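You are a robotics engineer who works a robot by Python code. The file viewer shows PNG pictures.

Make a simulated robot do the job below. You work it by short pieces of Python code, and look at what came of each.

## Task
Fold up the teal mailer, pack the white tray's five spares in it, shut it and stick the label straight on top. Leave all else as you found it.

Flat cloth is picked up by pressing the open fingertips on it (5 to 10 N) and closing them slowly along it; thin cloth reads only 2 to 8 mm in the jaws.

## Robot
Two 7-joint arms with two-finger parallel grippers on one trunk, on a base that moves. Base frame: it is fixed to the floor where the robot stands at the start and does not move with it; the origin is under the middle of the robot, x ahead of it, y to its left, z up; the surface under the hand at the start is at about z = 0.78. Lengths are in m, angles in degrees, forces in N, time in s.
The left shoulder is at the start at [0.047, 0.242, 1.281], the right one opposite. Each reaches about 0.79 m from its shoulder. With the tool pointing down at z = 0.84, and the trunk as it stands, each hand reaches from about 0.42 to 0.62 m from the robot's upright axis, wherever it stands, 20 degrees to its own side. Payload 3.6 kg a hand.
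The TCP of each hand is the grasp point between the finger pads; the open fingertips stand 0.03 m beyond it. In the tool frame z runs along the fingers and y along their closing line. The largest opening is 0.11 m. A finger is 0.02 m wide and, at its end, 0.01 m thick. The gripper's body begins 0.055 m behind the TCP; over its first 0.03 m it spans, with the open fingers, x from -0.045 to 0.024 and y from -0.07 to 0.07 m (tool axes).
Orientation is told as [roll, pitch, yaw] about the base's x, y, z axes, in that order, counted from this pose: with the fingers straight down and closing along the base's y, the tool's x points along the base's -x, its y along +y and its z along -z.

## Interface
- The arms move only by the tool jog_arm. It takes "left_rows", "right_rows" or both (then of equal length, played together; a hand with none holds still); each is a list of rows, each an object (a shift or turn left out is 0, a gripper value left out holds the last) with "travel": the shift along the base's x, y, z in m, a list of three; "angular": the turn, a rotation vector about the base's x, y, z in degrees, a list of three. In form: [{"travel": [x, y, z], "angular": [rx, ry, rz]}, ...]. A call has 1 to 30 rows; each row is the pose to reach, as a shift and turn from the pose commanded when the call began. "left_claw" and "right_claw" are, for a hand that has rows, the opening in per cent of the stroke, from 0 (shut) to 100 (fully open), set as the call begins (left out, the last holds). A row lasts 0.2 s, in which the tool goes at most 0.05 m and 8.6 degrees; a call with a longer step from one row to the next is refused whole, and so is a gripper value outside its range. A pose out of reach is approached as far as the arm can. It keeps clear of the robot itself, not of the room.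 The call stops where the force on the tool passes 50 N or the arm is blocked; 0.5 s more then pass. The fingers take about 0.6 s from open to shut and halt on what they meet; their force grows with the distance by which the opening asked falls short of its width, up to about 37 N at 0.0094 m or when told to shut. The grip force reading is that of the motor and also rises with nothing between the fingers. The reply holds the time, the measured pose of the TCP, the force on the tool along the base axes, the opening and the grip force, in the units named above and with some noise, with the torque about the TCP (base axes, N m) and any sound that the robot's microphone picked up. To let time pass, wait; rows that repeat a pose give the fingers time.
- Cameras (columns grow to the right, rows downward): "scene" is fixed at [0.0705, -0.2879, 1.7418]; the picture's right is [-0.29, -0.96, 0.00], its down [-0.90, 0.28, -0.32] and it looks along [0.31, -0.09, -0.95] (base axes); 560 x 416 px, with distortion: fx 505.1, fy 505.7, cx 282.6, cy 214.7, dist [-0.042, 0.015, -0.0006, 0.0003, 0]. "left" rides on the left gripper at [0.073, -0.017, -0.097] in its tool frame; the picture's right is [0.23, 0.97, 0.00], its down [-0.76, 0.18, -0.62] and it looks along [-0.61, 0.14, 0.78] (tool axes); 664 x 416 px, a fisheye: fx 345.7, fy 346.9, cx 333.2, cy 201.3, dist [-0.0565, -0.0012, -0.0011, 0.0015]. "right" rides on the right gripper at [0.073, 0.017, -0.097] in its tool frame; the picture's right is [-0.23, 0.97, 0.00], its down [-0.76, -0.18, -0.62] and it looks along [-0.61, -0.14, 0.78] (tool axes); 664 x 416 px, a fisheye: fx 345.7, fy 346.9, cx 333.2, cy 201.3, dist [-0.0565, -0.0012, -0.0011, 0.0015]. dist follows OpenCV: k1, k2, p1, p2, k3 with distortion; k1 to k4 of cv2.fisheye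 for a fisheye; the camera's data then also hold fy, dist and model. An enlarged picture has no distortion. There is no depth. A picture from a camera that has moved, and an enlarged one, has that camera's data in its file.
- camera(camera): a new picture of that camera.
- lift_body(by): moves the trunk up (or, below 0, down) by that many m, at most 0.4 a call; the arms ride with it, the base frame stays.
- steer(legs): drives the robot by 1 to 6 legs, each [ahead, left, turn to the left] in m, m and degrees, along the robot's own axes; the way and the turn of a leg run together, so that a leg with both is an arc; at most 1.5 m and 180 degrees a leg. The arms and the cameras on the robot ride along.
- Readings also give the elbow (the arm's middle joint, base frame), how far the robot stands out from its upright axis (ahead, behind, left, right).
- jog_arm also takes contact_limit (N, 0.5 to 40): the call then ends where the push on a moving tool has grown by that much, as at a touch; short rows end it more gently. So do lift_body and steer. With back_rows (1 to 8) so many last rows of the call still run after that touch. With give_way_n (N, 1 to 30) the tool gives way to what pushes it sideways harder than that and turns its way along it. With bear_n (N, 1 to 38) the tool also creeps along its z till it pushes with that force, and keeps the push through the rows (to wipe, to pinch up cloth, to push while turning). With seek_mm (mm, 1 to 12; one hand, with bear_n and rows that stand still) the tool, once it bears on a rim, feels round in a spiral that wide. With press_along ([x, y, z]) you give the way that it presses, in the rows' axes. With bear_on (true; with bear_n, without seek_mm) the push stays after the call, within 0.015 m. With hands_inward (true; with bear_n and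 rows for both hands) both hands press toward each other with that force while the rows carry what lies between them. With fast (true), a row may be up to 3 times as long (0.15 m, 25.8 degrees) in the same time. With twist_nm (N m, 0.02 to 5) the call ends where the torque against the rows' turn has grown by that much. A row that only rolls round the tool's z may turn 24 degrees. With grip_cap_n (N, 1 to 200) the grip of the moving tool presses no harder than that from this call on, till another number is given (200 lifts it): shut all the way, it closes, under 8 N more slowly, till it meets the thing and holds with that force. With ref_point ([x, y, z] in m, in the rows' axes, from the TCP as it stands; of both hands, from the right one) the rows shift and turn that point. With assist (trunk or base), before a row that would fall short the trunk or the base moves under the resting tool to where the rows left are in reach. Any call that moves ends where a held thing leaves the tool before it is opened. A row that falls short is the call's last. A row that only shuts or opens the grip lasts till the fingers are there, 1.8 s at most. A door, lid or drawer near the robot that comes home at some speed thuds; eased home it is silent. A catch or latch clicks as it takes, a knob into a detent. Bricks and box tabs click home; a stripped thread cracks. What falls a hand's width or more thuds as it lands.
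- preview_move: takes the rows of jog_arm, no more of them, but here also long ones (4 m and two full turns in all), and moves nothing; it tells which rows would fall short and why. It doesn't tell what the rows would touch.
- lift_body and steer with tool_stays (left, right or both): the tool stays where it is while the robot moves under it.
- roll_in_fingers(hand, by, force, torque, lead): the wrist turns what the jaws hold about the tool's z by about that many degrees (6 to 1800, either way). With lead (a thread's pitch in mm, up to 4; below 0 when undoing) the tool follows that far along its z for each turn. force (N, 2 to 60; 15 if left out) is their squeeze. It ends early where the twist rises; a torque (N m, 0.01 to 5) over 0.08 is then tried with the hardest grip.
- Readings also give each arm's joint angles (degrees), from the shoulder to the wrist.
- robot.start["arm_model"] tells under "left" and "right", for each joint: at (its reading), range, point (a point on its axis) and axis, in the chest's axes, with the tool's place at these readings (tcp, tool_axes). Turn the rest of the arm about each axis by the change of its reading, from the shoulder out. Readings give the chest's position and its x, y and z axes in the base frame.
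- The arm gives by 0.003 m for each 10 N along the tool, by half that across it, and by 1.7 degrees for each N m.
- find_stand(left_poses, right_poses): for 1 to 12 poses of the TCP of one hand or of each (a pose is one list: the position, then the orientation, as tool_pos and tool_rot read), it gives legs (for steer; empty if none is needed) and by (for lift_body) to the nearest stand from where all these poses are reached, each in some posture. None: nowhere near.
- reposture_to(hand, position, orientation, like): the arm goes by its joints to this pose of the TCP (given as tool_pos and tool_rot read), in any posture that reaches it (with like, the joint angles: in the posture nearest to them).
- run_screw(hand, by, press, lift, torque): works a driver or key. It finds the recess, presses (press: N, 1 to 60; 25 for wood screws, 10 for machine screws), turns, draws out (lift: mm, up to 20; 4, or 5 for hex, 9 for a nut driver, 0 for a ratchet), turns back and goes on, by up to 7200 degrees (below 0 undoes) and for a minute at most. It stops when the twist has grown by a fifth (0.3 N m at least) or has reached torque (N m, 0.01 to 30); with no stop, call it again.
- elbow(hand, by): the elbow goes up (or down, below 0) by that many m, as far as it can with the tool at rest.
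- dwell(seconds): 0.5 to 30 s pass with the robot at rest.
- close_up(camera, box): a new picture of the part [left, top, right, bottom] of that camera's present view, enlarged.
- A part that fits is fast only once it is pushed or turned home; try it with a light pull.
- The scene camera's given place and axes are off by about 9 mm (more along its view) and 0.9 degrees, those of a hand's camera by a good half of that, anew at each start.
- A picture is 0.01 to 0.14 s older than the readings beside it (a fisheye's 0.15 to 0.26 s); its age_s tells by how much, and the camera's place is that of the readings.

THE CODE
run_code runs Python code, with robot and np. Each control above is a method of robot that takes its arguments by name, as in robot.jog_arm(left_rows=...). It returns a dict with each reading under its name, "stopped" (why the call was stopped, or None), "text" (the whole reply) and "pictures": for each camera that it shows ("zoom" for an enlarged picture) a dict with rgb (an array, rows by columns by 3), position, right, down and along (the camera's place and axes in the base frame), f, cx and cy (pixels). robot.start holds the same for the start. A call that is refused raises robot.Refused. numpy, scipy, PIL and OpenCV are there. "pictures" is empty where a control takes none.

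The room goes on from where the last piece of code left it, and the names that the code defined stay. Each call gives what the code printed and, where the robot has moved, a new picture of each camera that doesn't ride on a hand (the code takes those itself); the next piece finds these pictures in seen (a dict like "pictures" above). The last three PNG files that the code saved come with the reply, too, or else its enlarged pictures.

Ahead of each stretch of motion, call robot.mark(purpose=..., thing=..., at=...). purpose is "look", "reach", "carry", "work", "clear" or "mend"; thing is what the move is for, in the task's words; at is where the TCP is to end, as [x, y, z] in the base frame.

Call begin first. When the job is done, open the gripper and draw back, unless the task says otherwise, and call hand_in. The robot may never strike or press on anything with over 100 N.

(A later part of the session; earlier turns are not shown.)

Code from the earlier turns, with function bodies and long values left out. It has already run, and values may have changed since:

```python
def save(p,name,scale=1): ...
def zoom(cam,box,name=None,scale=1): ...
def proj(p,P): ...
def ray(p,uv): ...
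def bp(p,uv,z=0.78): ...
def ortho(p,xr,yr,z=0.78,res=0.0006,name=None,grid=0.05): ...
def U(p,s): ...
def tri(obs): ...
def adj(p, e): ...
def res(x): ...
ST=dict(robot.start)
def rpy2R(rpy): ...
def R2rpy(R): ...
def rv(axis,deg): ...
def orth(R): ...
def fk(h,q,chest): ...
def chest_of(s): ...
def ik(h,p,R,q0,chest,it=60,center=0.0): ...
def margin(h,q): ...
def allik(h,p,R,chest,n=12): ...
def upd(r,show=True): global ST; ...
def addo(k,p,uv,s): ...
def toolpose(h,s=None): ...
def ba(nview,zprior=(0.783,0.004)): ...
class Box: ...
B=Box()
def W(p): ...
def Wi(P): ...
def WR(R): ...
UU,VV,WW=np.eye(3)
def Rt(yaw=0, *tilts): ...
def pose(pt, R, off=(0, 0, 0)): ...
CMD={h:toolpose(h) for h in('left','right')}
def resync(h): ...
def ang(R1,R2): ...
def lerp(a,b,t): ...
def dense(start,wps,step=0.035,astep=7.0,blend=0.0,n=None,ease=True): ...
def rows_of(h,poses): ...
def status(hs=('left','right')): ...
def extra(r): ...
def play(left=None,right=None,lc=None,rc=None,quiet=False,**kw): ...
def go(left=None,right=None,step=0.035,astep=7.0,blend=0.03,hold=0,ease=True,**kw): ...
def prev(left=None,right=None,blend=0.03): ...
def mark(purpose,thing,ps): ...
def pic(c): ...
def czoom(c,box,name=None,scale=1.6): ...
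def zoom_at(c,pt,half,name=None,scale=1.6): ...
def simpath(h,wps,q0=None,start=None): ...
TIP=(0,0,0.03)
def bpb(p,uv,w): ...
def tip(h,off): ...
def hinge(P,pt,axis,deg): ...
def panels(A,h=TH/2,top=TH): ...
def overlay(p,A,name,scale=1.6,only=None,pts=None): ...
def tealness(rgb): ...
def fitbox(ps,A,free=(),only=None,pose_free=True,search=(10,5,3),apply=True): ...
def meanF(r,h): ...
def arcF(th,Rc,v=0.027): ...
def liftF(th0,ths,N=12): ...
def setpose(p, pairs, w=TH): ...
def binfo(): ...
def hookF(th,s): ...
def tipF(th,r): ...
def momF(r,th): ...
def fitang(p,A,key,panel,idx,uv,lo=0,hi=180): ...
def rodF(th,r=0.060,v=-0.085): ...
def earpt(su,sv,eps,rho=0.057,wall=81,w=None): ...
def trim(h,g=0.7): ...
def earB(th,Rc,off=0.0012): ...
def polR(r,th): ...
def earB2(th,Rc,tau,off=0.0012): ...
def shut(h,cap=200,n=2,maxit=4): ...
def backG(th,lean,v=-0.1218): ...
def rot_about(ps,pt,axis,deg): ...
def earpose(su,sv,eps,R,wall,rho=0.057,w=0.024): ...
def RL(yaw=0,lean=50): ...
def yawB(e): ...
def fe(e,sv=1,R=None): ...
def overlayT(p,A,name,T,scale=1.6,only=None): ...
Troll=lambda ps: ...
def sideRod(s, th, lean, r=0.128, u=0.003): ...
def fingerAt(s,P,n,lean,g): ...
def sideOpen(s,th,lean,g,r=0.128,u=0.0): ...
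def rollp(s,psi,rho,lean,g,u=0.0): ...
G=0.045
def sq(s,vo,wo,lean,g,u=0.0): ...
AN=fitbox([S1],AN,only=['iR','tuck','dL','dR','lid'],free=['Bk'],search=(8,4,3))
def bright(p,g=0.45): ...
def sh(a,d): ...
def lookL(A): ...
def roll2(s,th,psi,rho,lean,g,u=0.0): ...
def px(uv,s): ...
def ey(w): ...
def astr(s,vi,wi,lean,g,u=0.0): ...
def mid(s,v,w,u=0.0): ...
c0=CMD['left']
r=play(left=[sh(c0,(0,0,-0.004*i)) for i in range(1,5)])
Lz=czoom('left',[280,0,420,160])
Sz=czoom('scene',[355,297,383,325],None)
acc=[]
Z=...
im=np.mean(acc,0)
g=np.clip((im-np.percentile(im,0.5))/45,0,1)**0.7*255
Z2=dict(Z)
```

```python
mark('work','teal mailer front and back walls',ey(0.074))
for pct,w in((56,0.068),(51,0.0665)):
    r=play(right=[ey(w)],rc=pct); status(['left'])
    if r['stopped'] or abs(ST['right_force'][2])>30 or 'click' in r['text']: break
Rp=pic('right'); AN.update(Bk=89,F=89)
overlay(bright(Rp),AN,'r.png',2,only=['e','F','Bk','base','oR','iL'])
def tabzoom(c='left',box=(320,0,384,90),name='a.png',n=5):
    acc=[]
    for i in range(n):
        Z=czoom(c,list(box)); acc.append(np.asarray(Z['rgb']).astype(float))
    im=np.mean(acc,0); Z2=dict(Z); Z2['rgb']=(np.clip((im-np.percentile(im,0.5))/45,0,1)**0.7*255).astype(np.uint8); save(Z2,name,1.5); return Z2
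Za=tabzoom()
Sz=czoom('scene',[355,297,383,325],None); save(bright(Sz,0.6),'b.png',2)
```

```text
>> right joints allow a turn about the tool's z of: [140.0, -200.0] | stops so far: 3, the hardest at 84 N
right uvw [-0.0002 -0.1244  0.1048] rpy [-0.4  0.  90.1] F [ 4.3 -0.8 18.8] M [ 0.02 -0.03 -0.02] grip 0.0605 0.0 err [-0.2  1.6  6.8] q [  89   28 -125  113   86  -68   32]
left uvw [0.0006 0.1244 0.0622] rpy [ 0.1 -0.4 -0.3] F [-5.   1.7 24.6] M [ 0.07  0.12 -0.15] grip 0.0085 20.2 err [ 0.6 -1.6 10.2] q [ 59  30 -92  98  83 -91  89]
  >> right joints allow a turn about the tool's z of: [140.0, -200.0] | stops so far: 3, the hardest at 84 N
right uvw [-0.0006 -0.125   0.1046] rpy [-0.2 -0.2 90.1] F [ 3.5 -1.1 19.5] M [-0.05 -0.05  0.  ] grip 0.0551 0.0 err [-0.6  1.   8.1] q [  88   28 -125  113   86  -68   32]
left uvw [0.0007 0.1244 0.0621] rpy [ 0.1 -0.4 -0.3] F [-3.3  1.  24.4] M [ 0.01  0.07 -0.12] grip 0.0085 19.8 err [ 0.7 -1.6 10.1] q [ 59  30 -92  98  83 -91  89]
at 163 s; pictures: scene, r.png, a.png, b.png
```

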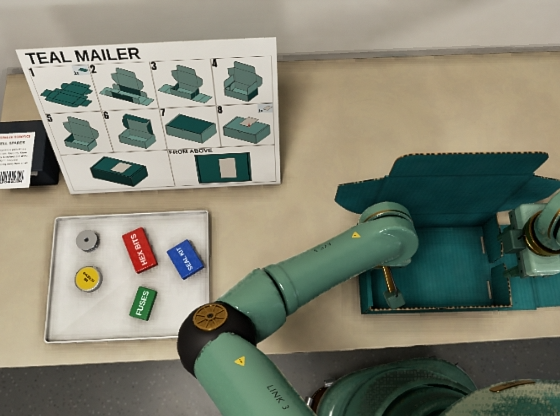

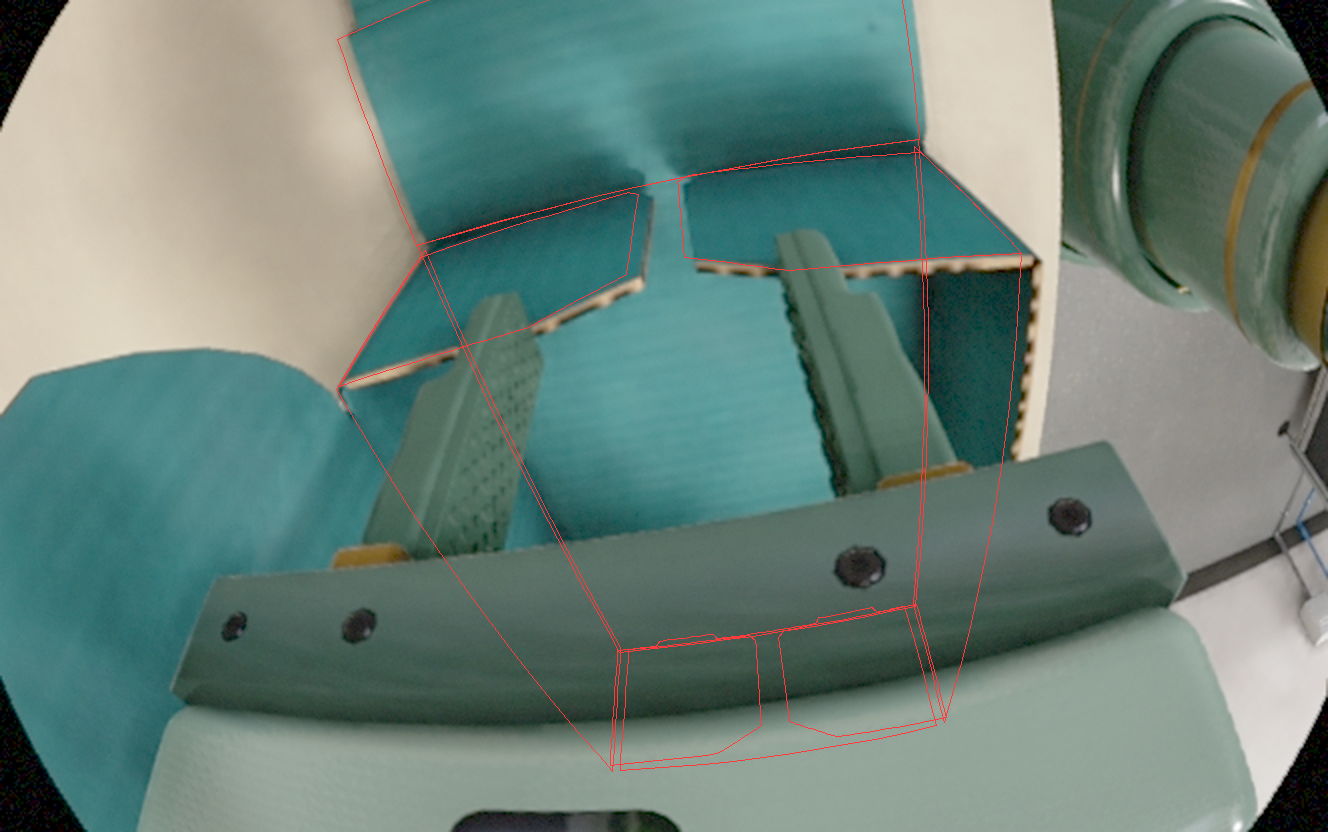

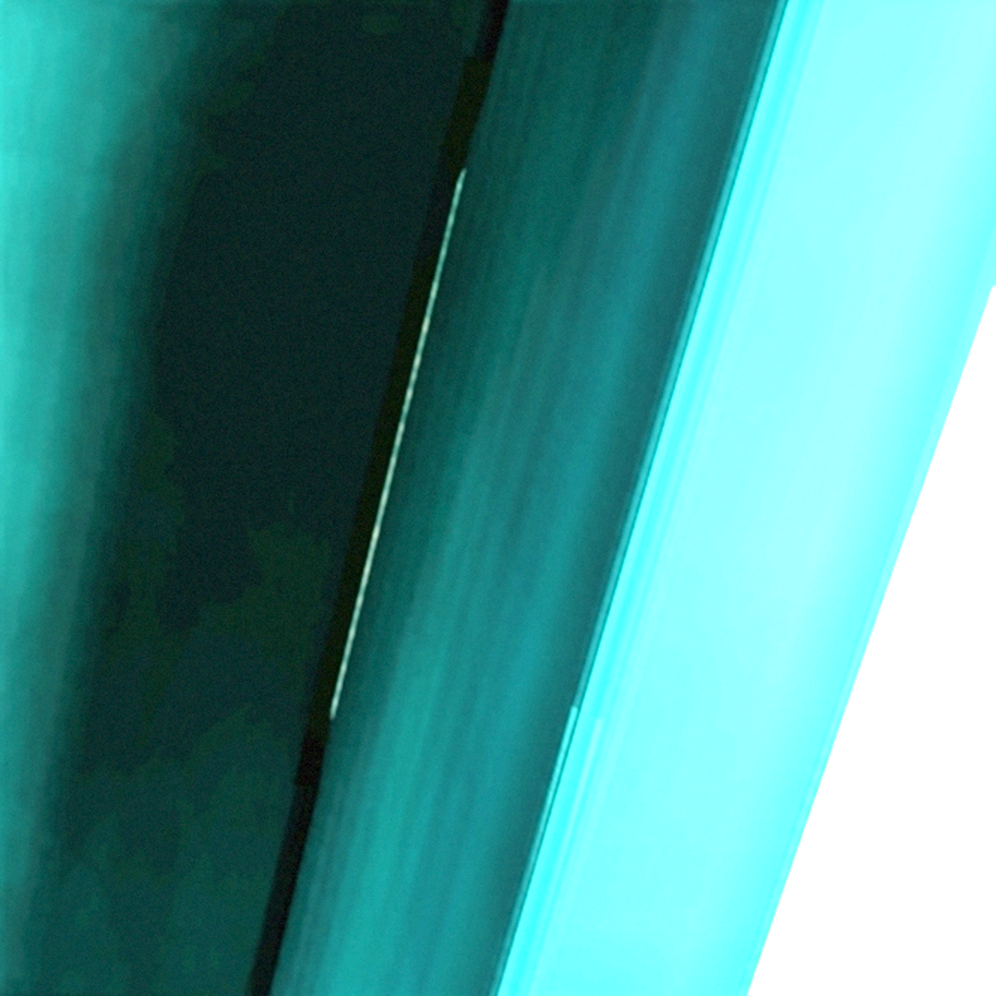

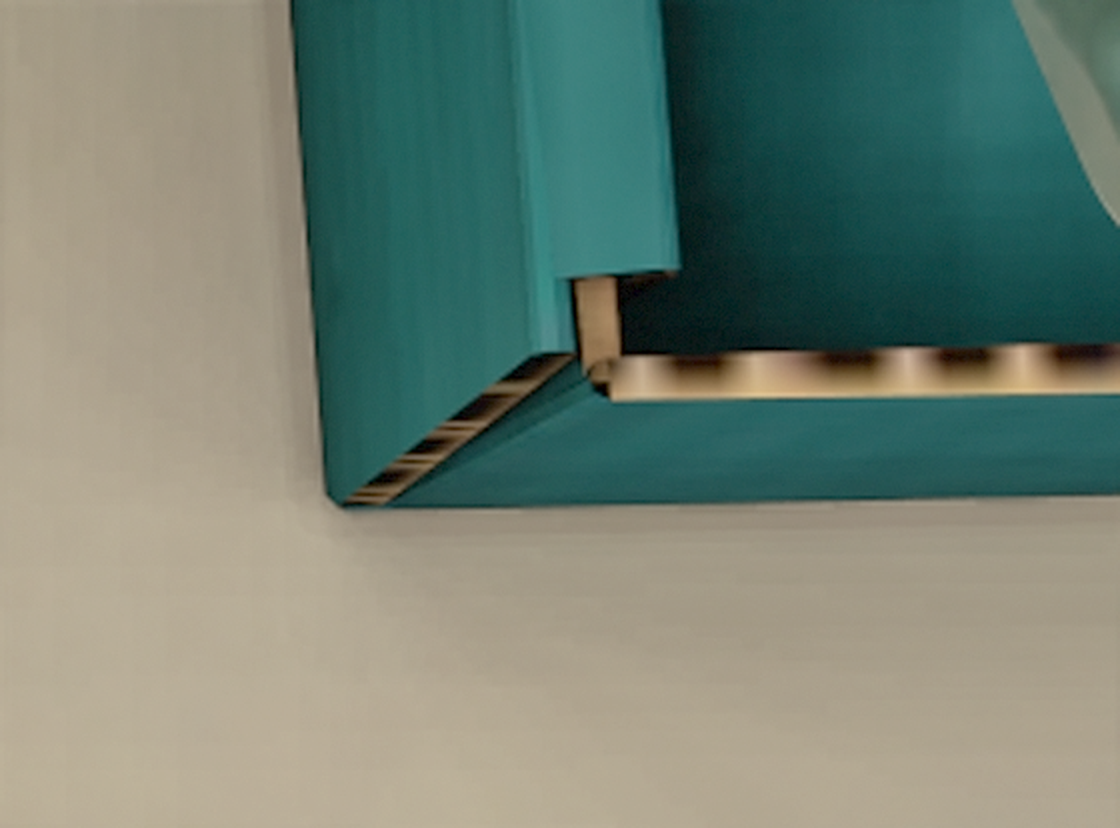

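```python
for n,uv in (('slot near',(470,58)),('mark near',(461,171)),('mark far',(333,718)),('brown end',(312,738)),('slot far',(297,785))):
    print(n,bpb(Za,px(uv,1.5),0.0027).round(4))
Sz=czoom('scene',[465,230,545,320],None); save(bright(Sz,0.6),'b.png',2)
Sz2=czoom('scene',[340,205,400,265],None); save(bright(Sz2,0.6),'c.png',2)
Lz=czoom('left',[330,0,440,60]); save(bright(Lz,0.7),'lz.png',1.5)
```

```text
slot near [-0.0605  0.1197  0.0027]
mark near [-0.056   0.1205  0.0027]
mark far [-0.0301  0.1203  0.0027]
brown end [-0.0289  0.1194  0.0027]
slot far [-0.0263  0.1192  0.0027]
at 163 s; pictures: b.png, c.png, lz.png
```

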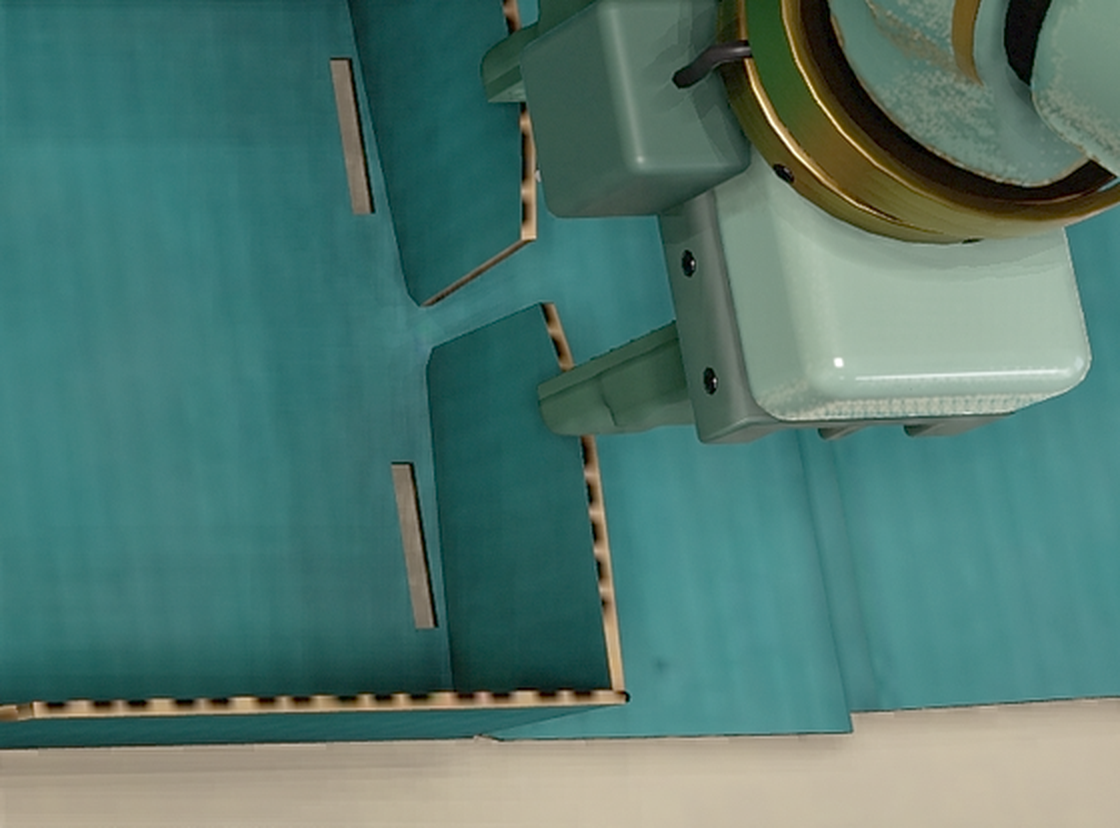

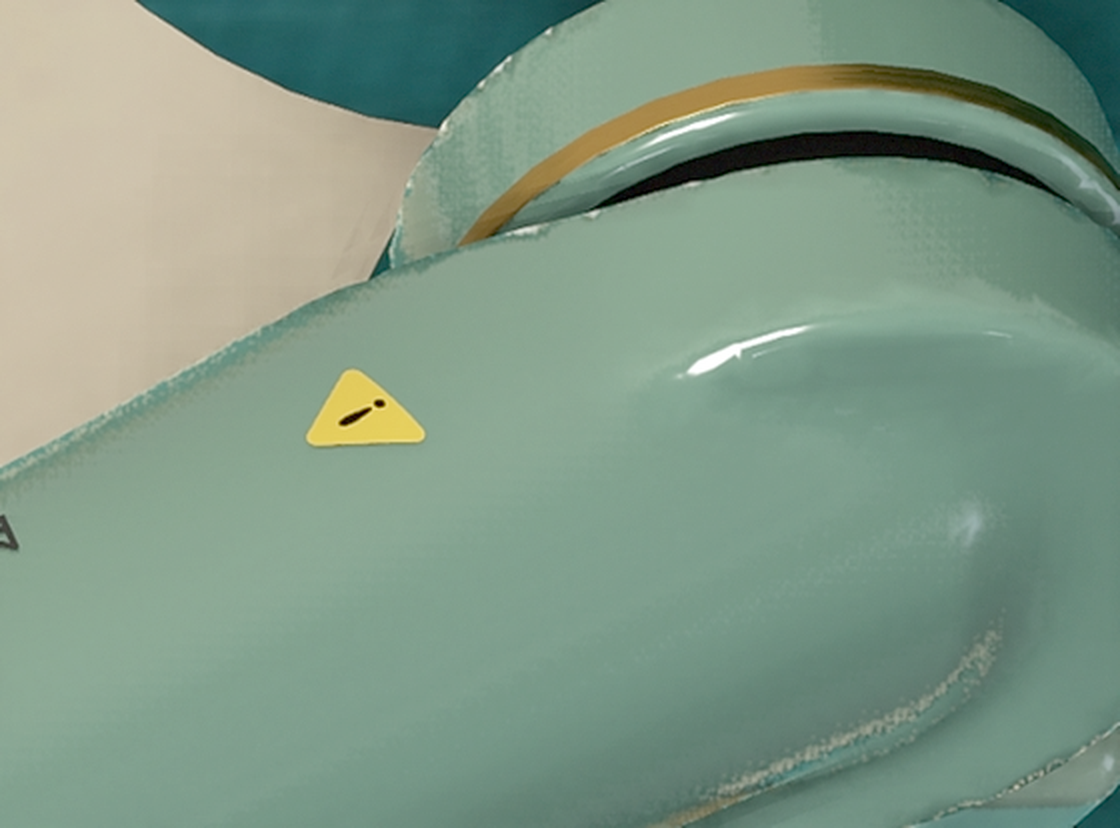

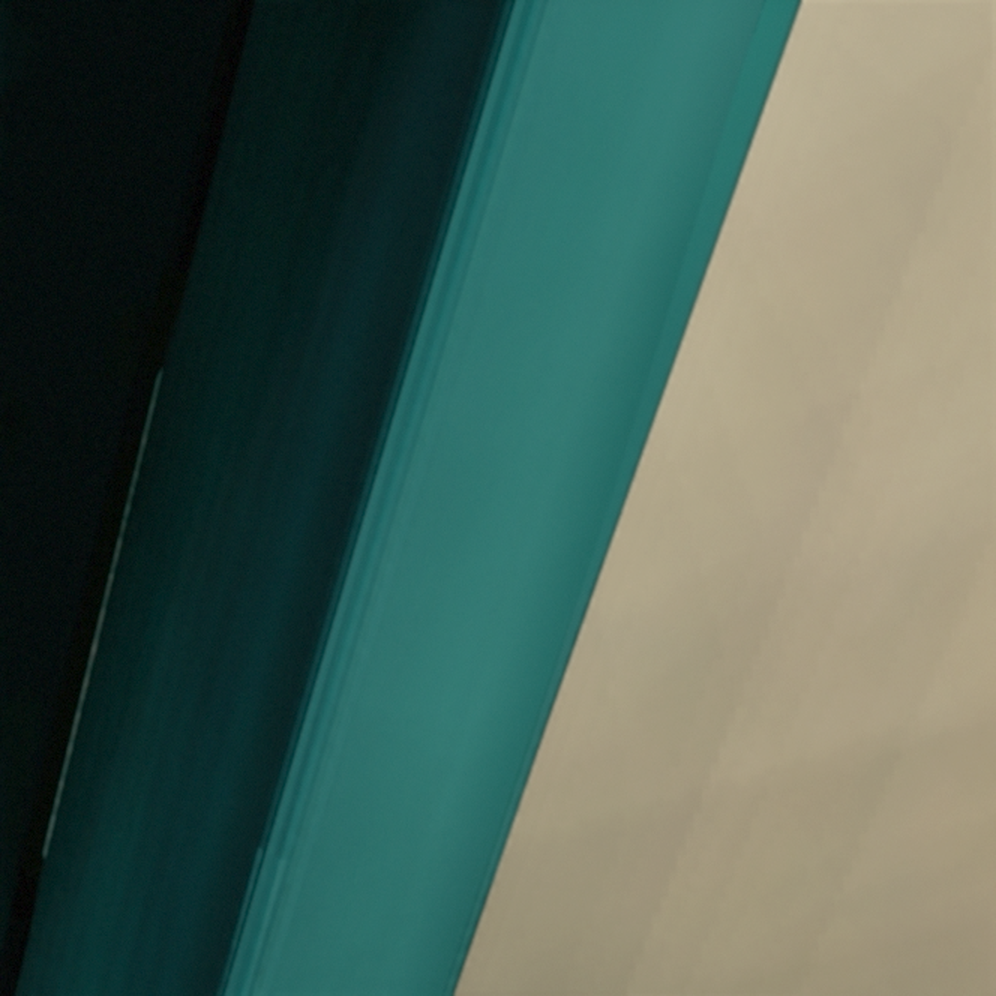

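```python
Lp=pic('left'); save(bright(Lp),'l.png',2)
Z=czoom('left',[0,60,160,300]); save(bright(Z),'lz.png',1.5)
Sz=czoom('scene',[490,190,560,280],None); save(bright(Sz,0.7),'b.png',2)
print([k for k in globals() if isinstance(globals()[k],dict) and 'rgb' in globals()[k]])
```

```text
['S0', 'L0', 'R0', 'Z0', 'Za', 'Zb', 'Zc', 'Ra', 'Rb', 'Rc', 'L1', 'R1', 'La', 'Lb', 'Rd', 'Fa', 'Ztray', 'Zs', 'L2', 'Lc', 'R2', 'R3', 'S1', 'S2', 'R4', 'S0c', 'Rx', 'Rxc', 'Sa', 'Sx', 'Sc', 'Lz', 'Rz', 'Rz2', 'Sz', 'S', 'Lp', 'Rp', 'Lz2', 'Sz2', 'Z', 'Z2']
at 163 s; pictures: l.png, lz.png, b.png
```

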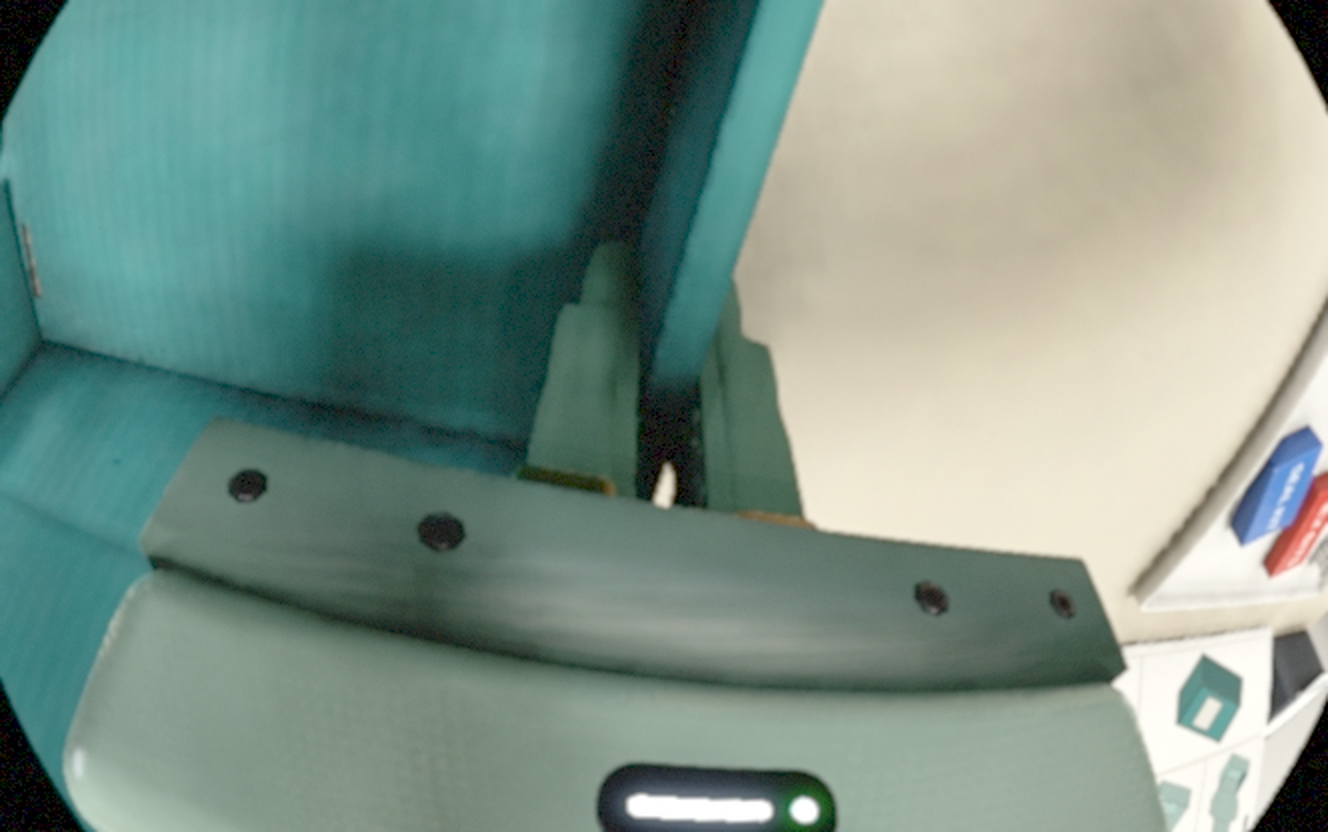

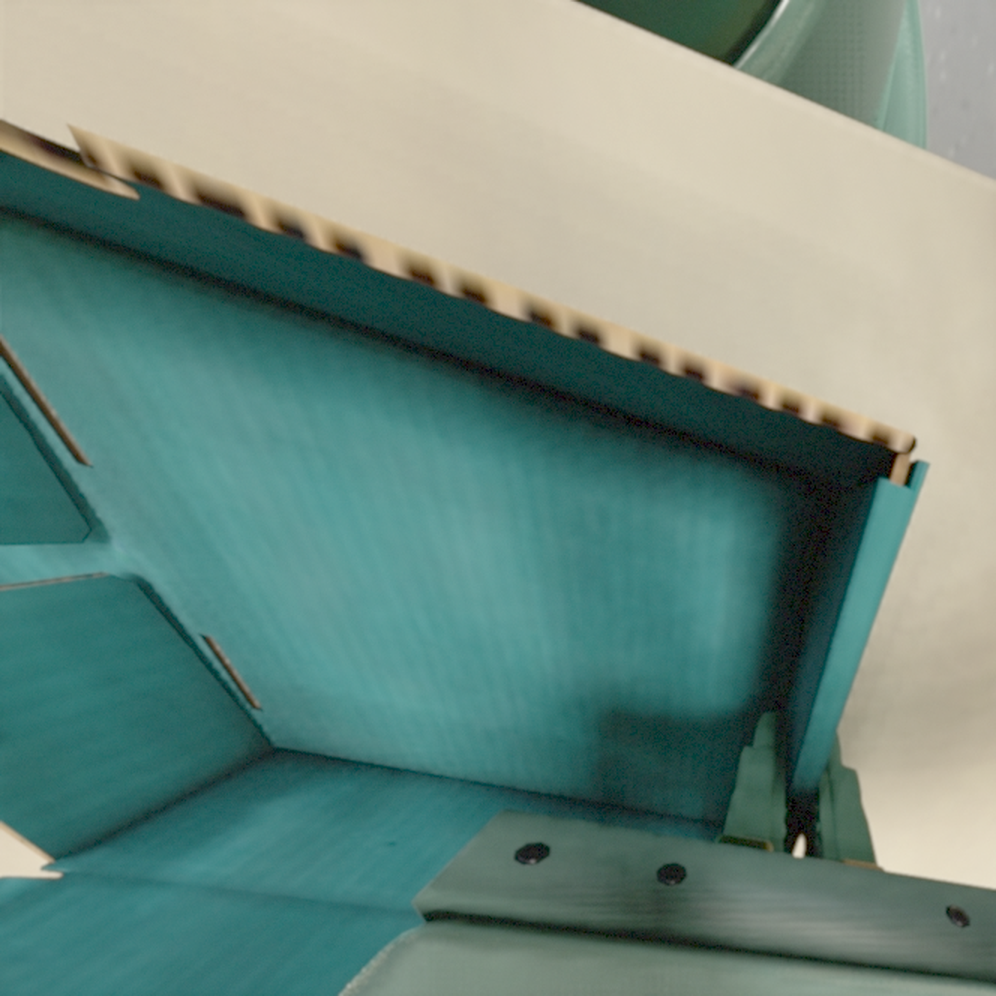

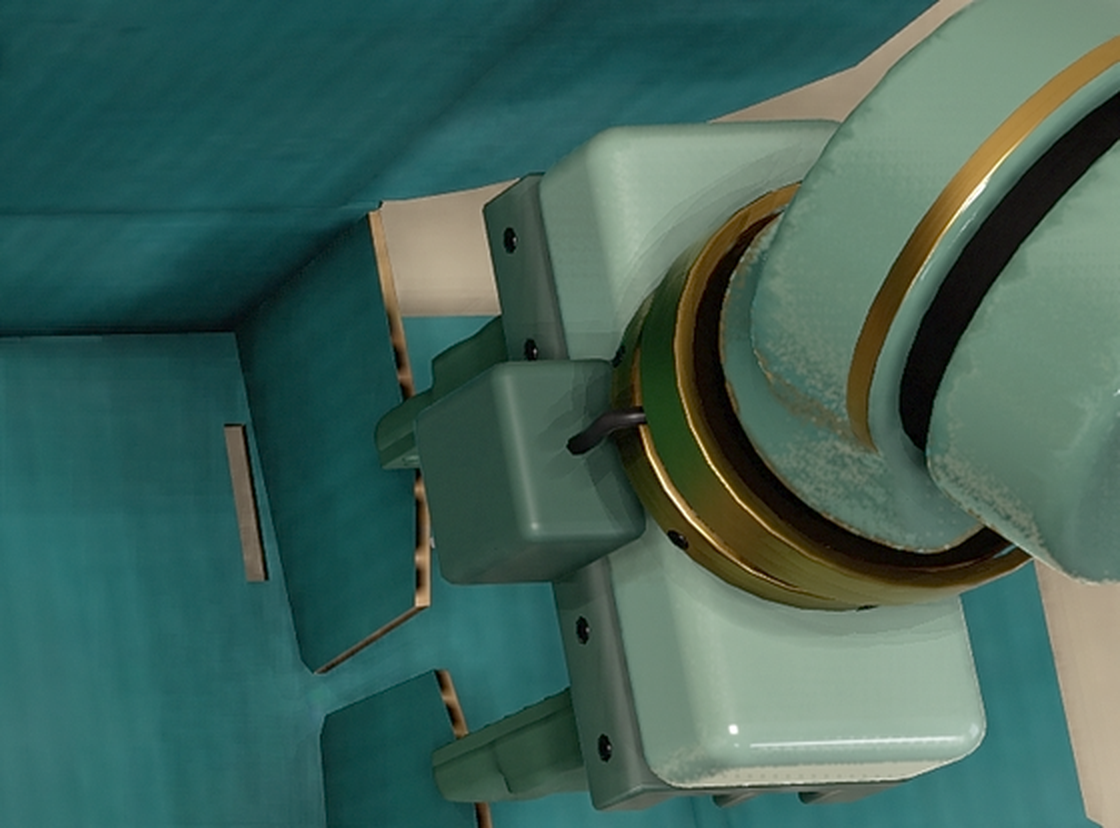

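```python
def toolray(p,uv,h):
    P,R=toolpose(h); return R.T@(p['position']-P), R.T@ray(p,uv)
for uv in ((216,419),(660,508),(1082,560)):
    o,d=toolray(Lp,px(uv,2),'left'); print([ (o+d*(z-o[2])/d[2]).round(4) for z in (-0.055,)])
for uv in ((142,545),(1127,668)):
    o,d=toolray(Lp,px(uv,2),'left'); print('upper',(o+d*(0.021-o[0])/d[0]).round(4))
for n,uv in (('rail',(484,208)),('rail',(592,805)),('blk bot',(415,412)),('blk bot',(443,580)),('blk top',(500,365)),('blk top',(533,532))):
    o,d=toolray(Sz,px(uv,2),'right'); 
    print(n,(o+d*(-0.055-o[2])/d[2]).round(4),(o+d*(-0.045-o[0])/d[0]).round(4))
```

```text
[array([ 0.0219, -0.0555, -0.055 ])]
[array([ 0.0221, -0.0046, -0.055 ])]
[array([ 0.0221,  0.0557, -0.055 ])]
upper [ 0.021  -0.0562 -0.0734]
upper [ 0.021   0.0573 -0.0729]
rail [-0.0198 -0.0551 -0.055 ] [-0.045  -0.0392 -0.1059]
rail [-0.0204  0.0543 -0.055 ] [-0.045   0.063  -0.1048]
blk bot [-0.039  -0.0174 -0.055 ] [-0.045  -0.014  -0.0678]
blk bot [-0.0393  0.0135 -0.055 ] [-0.045   0.0162 -0.067 ]
blk top [-0.0222 -0.0255 -0.055 ] [-0.045  -0.0128 -0.1014]
blk top [-0.0218  0.0053 -0.055 ] [-0.045   0.0165 -0.102 ]
at 163 s; pictures: none, as the robot has not moved
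```

```python
def rp(s,v,w,a=24,u=0.012): return pose((u,s*v,w),Rt(0,(VV,-a)),TIP)
wp=[rp(1,0.1255,0.016,12,0.007),rp(1,0.1255,0.012,24)]
simpath('left',wp+[rp(1,0.1255,0.0)])
mark('work','teal mailer left side wall tabs',rp(1,0.1255,0.011))
r=go(left=wp,step=0.02,astep=5,blend=0.004,grip_cap_n=10,lc=0)
print(tip('left',TIP).round(4),tip('left',(0.0215,0,-0.055)).round(4))
if not r['stopped'] and ST['left_force'][2]<22:
    r=play(left=[rp(1,0.1255,w) for w in (0.009,0.006,0.003,0.0,-0.002)])
    print(tip('left',TIP).round(4),tip('left',(0.0215,0,-0.055)).round(4))
status(['right'])
Lp=pic('left'); save(bright(Lp),'l.png',2)
Sz=czoom('scene',[335,250,435,345],None); save(bright(Sz,0.6),'b.png',2)
```

```text
left end q [ 37.  33. -80. 104.  40. -82.  91.] worst err 0.0000 min margin 38 elbow [-0.23  0.36  0.27]
  >> left joints allow a turn about the tool's z of: [310.0, -130.0] | stops so far: 3, the hardest at 84 N
left uvw [-1.000e-04  1.244e-01  4.570e-02] rpy [  0.  -23.9  -0.4] F [-2.8  1.9 12.4] M [-0.05  0.1  -0.26] grip 0.0091 10.6 err [ 0.1 -1.1  6.3] q [ 49  35 -93 108  44 -81 100]
[0.012  0.1243 0.0183] [-0.0421  0.1247  0.0873]
  >> left joints allow a turn about the tool's z of: [310.0, -130.0] | heard: click, click | stops so far: 3, the hardest at 84 N
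left uvw [1.000e-04 1.251e-01 3.790e-02] rpy [  0.2 -23.6  -0.4] F [-3.1  2.7 28.7] M [ 0.07  0.67 -0.06] grip 0.0099 9.8 err [-2.1  0.4  8.1] q [ 49  34 -93 106  44 -80  99]
[0.0121 0.1251 0.0104] [-0.0417  0.1252  0.0797]
right uvw [-0.0005 -0.1245  0.1046] rpy [-0.2 -0.2 90.1] F [ 1.9 -0.3 19.9] M [-0.01 -0.07  0.03] grip 0.055 0.0 err [-0.5  1.5  8.1] q [  88   28 -125  113   86  -68   32]
at 166 s; pictures: scene, l.png, b.png
```

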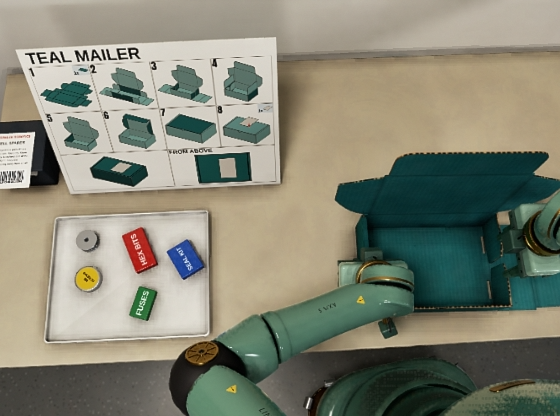

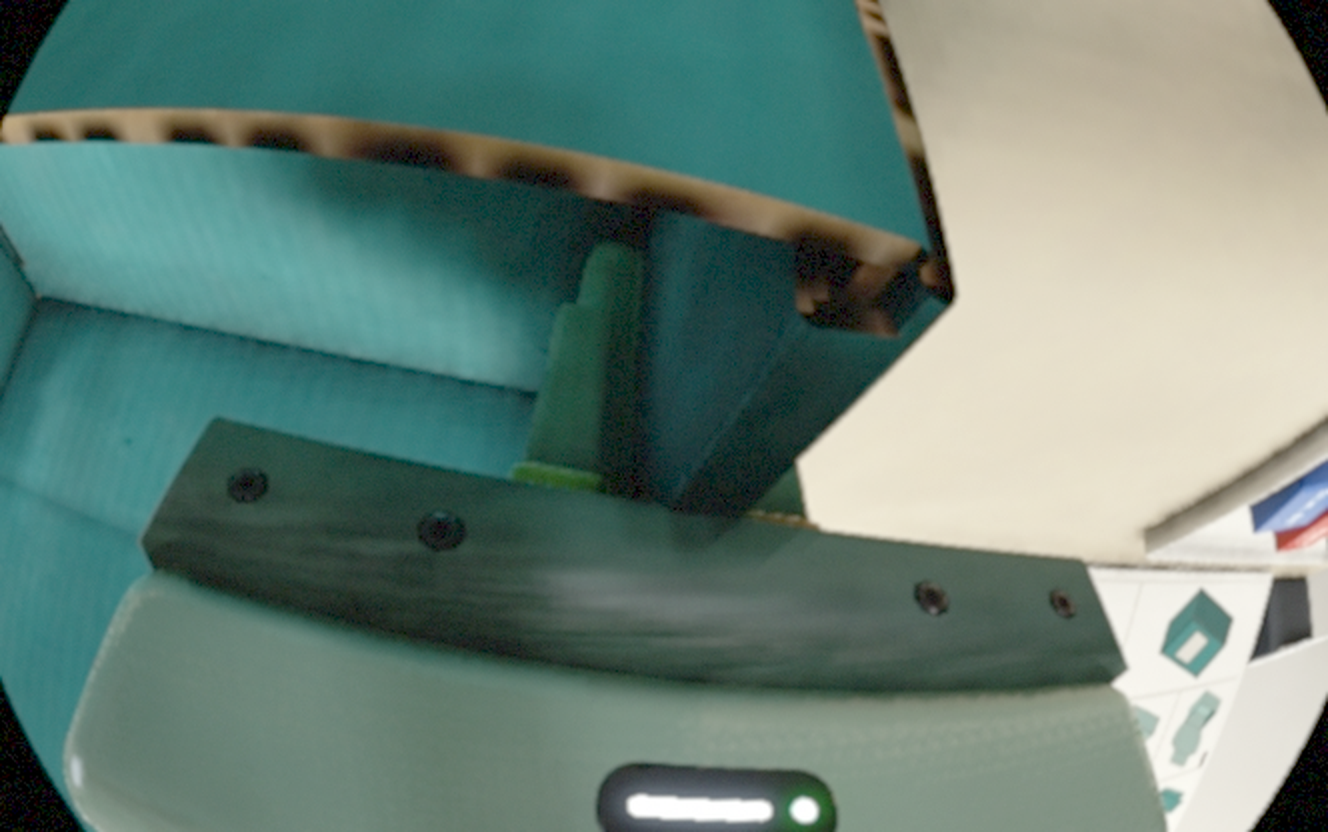

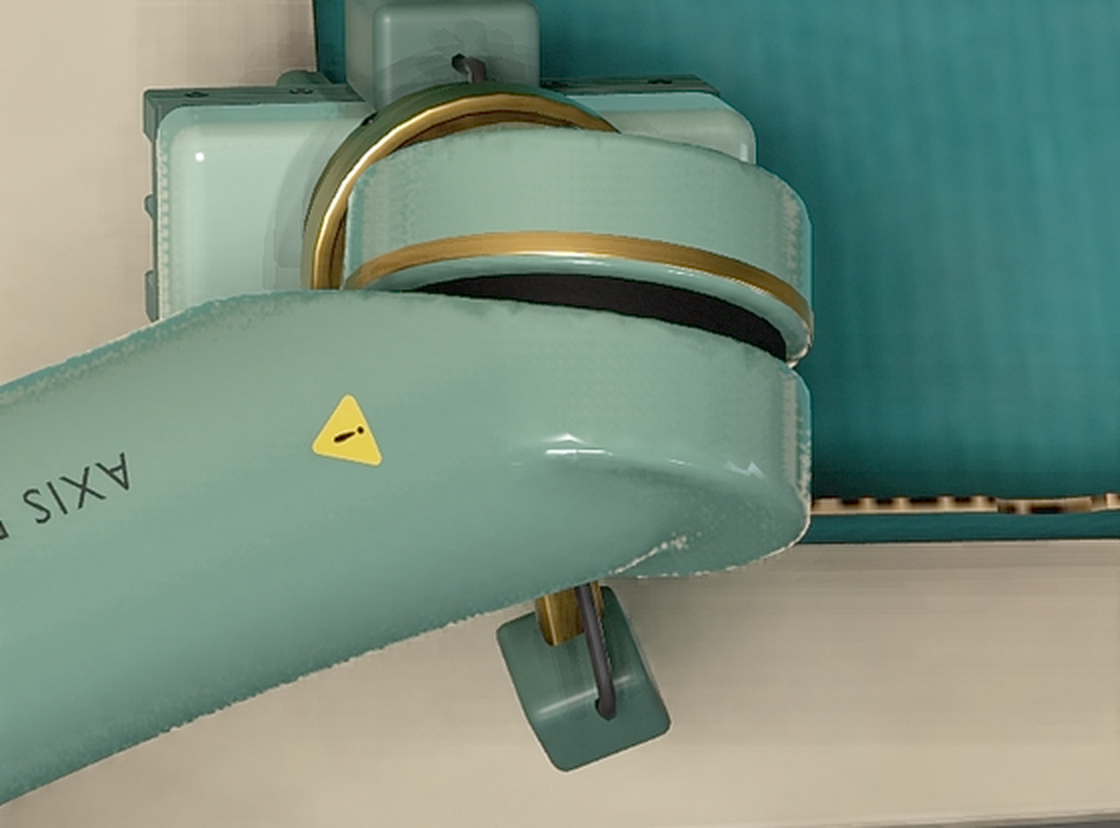

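```python
import linecache
mark('clear','teal mailer right ears',pose((0,-0.17,0.105),Rt(70),TIP))
r=play(right=[ey(0.078),ey(0.095),pose((0,-0.142,0.105),Rt(84),TIP),pose((0,-0.165,0.105),Rt(76),TIP)]); trim('right'); status(['left'])
AN.update(F=86,Bk=86,oL=90,sL=90,iL=90,eFL=90,eBL=90,eFR=87,eBR=87,lid=-3)
Rp=pic('right'); S=czoom('scene',[330,130,560,340])
binfo(); AN=fitbox([Rp,S],AN,only=['iR','oR','oL'],search=(8,4)); binfo()
overlay(bright(Rp),AN,'r.png',2,only=['e','F','Bk','base','oR','iR','slot'])
overlay(bright(S,0.7),AN,'s.png',2)
```

```text
>> right joints allow a turn about the tool's z of: [120.0, -210.0] | stops so far: 3, the hardest at 84 N
right uvw [-0.0002 -0.1646  0.136 ] rpy [-0.3  0.  76.1] F [0.  0.3 0.3] M [-0.01 -0.01 -0.02] grip 0.0565 0.0 err [-0.2  0.4  1. ] q [  94   36 -126  121   88  -70   43]
left uvw [-0.0011  0.1239  0.0374] rpy [  0.1 -23.1  -0.4] F [-4.7  4.3 29.1] M [-0.05  1.02 -0.28] grip 0.0099 9.8 err [-3.2 -0.8  7.6] q [ 49  34 -93 106  44 -80  99]
box at [ 0.1916 -0.6164  0.78  ] yaw -15.97
fit du,dv(mm),dyaw [-0.35  1.77 -1.03] {} n [28, 55] rms 1.26
box at [ 0.1918 -0.6146  0.78  ] yaw -17.0
at 168 s; pictures: scene, r.png, s.png
```

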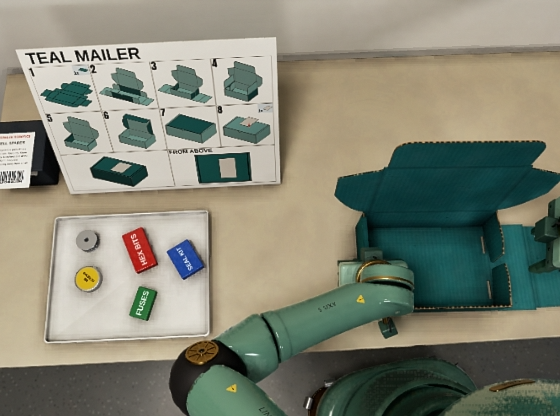

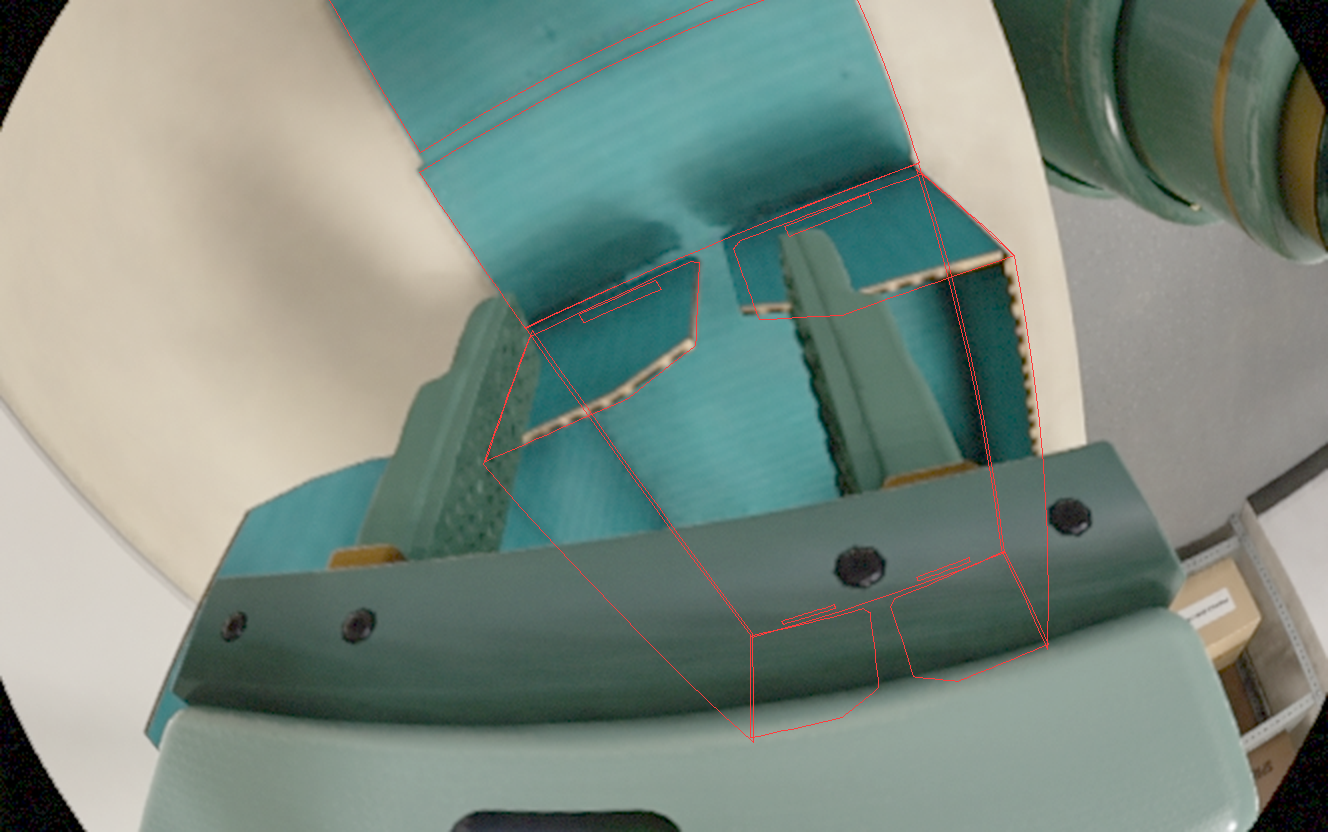

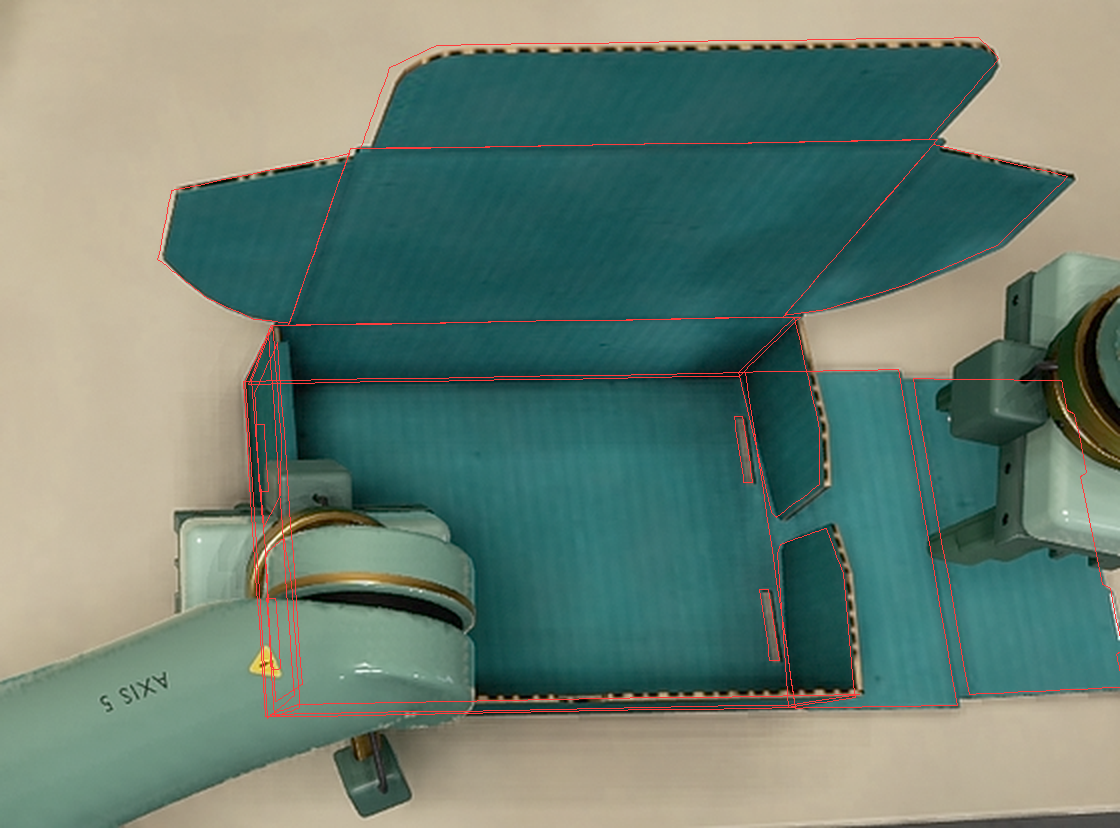

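```python
B.o=B.o+B.R@np.array([0,-0.0008,0]); AN['F']=88
def RS(s,yaw=0,lean=45): return Rt(0,(UU,-s*lean),(WW,yaw))
wR=[pose((0.003,-0.25,0.075),Rt(35,(UU,18)),TIP),pose((0.003,-0.308,0.035),Rt(5,(UU,38)),TIP),pose((0.003,-0.312,0.015),RS(-1,0,42),TIP)]
simpath('right',wR+[pose((0.003,-0.268,0.013),RS(-1),TIP),sideRod(-1,19,50),sideRod(-1,55,48),sideOpen(-1,75,35,G),sideOpen(-1,90,27,G),rollp(-1,40,0.046,22,G),astr(-1,0.09,0.052,0,G),rp(-1,0.1236,0.01)])
Rrows=dense(CMD['right'],wR,0.035,7.5,0.02)
holdL=sh(toolpose('left'),(0,0,-0.004))
rollL=rot_about(holdL,(0,0.129,0.0),UU,-7.5)
print(len(Rrows),Wi(rollL[0]+rollL[1]@np.array(TIP)))
Lrows=dense(CMD['left'],[holdL],n=3,ease=False)+[holdL]*(len(Rrows)-5)+dense(holdL,[rollL],n=5)
for p,R in Rrows: print(Wi(p+R@np.array(TIP)).round(3),end=' ')
print(robot.preview_move(left_rows=rows_of('left',Lrows),right_rows=rows_of('right',Rrows+[Rrows[-1]]*(len(Lrows)-len(Rrows))))['text'][:300])
```

```text
right end q [  27.   31.  -73.  111.   39. -103.  116.] worst err 0.0000 min margin 20 elbow [-0.13 -0.41  0.25]
13 [0.00887518 0.12388435 0.00652898]
[ 0.003 -0.172  0.103] [ 0.003 -0.186  0.098] [ 0.002 -0.199  0.093] [ 0.002 -0.213  0.088] [ 0.002 -0.226  0.083] [ 0.003 -0.24   0.078] [ 0.003 -0.253  0.072] [ 0.002 -0.265  0.064] [ 0.002 -0.277  0.056] [ 0.002 -0.289  0.048] [ 0.003 -0.3    0.039] [ 0.003 -0.31   0.026] [ 0.003 -0.312  0.015] every row is in reach
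at 168 s; pictures: scene
```

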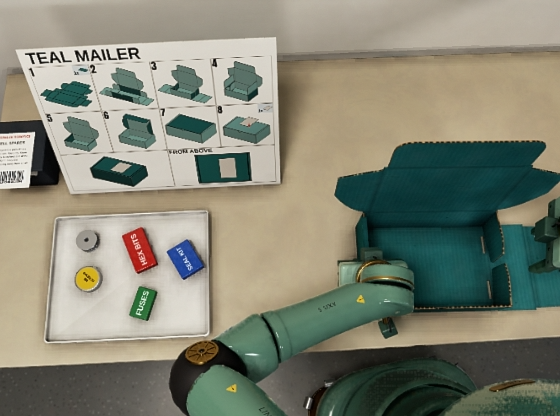

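```python
mark('reach','teal mailer right side wall',wR[-1])
r=play(left=Lrows,right=Rrows,rc=0,lc=0,grip_cap_n=30); trim('right')
Troll=lambda ps:rot_about(ps,(0,0.129,0.0),UU,-7.5)
Rp=pic('right'); overlayT(bright(Rp),AN,'r.png',Troll,2,only=['iR','oR','eBR','eFR'])
S=czoom('scene',[330,130,560,340]); overlayT(bright(S,0.7),AN,'s.png',Troll,2)
```

```text
>> left joints allow a turn about the tool's z of: [310.0, -140.0] | right joints allow a turn about the tool's z of: [190.0, -170.0] | stops so far: 3, the hardest at 84 N
left uvw [-0.0034  0.1278  0.0373] rpy [ -7.4 -22.8   3.6] F [ 3.6  3.  15.8] M [ 0.2   0.56 -0.28] grip 0.0088 36.9 err [-0.5  0.4  3.4] q [ 48  38 -92 106  43 -69  95]
right uvw [ 0.0027 -0.3317  0.0383] rpy [42.2 -0.1 -0. ] F [ 1.   1.2 -0.7] M [0.01 0.   0.02] grip 0.0001 14.6 err [-0.3  0.4  1. ] q [  50   72 -103   93  155  -33  -18]
at 172 s; pictures: scene, r.png, s.png
```

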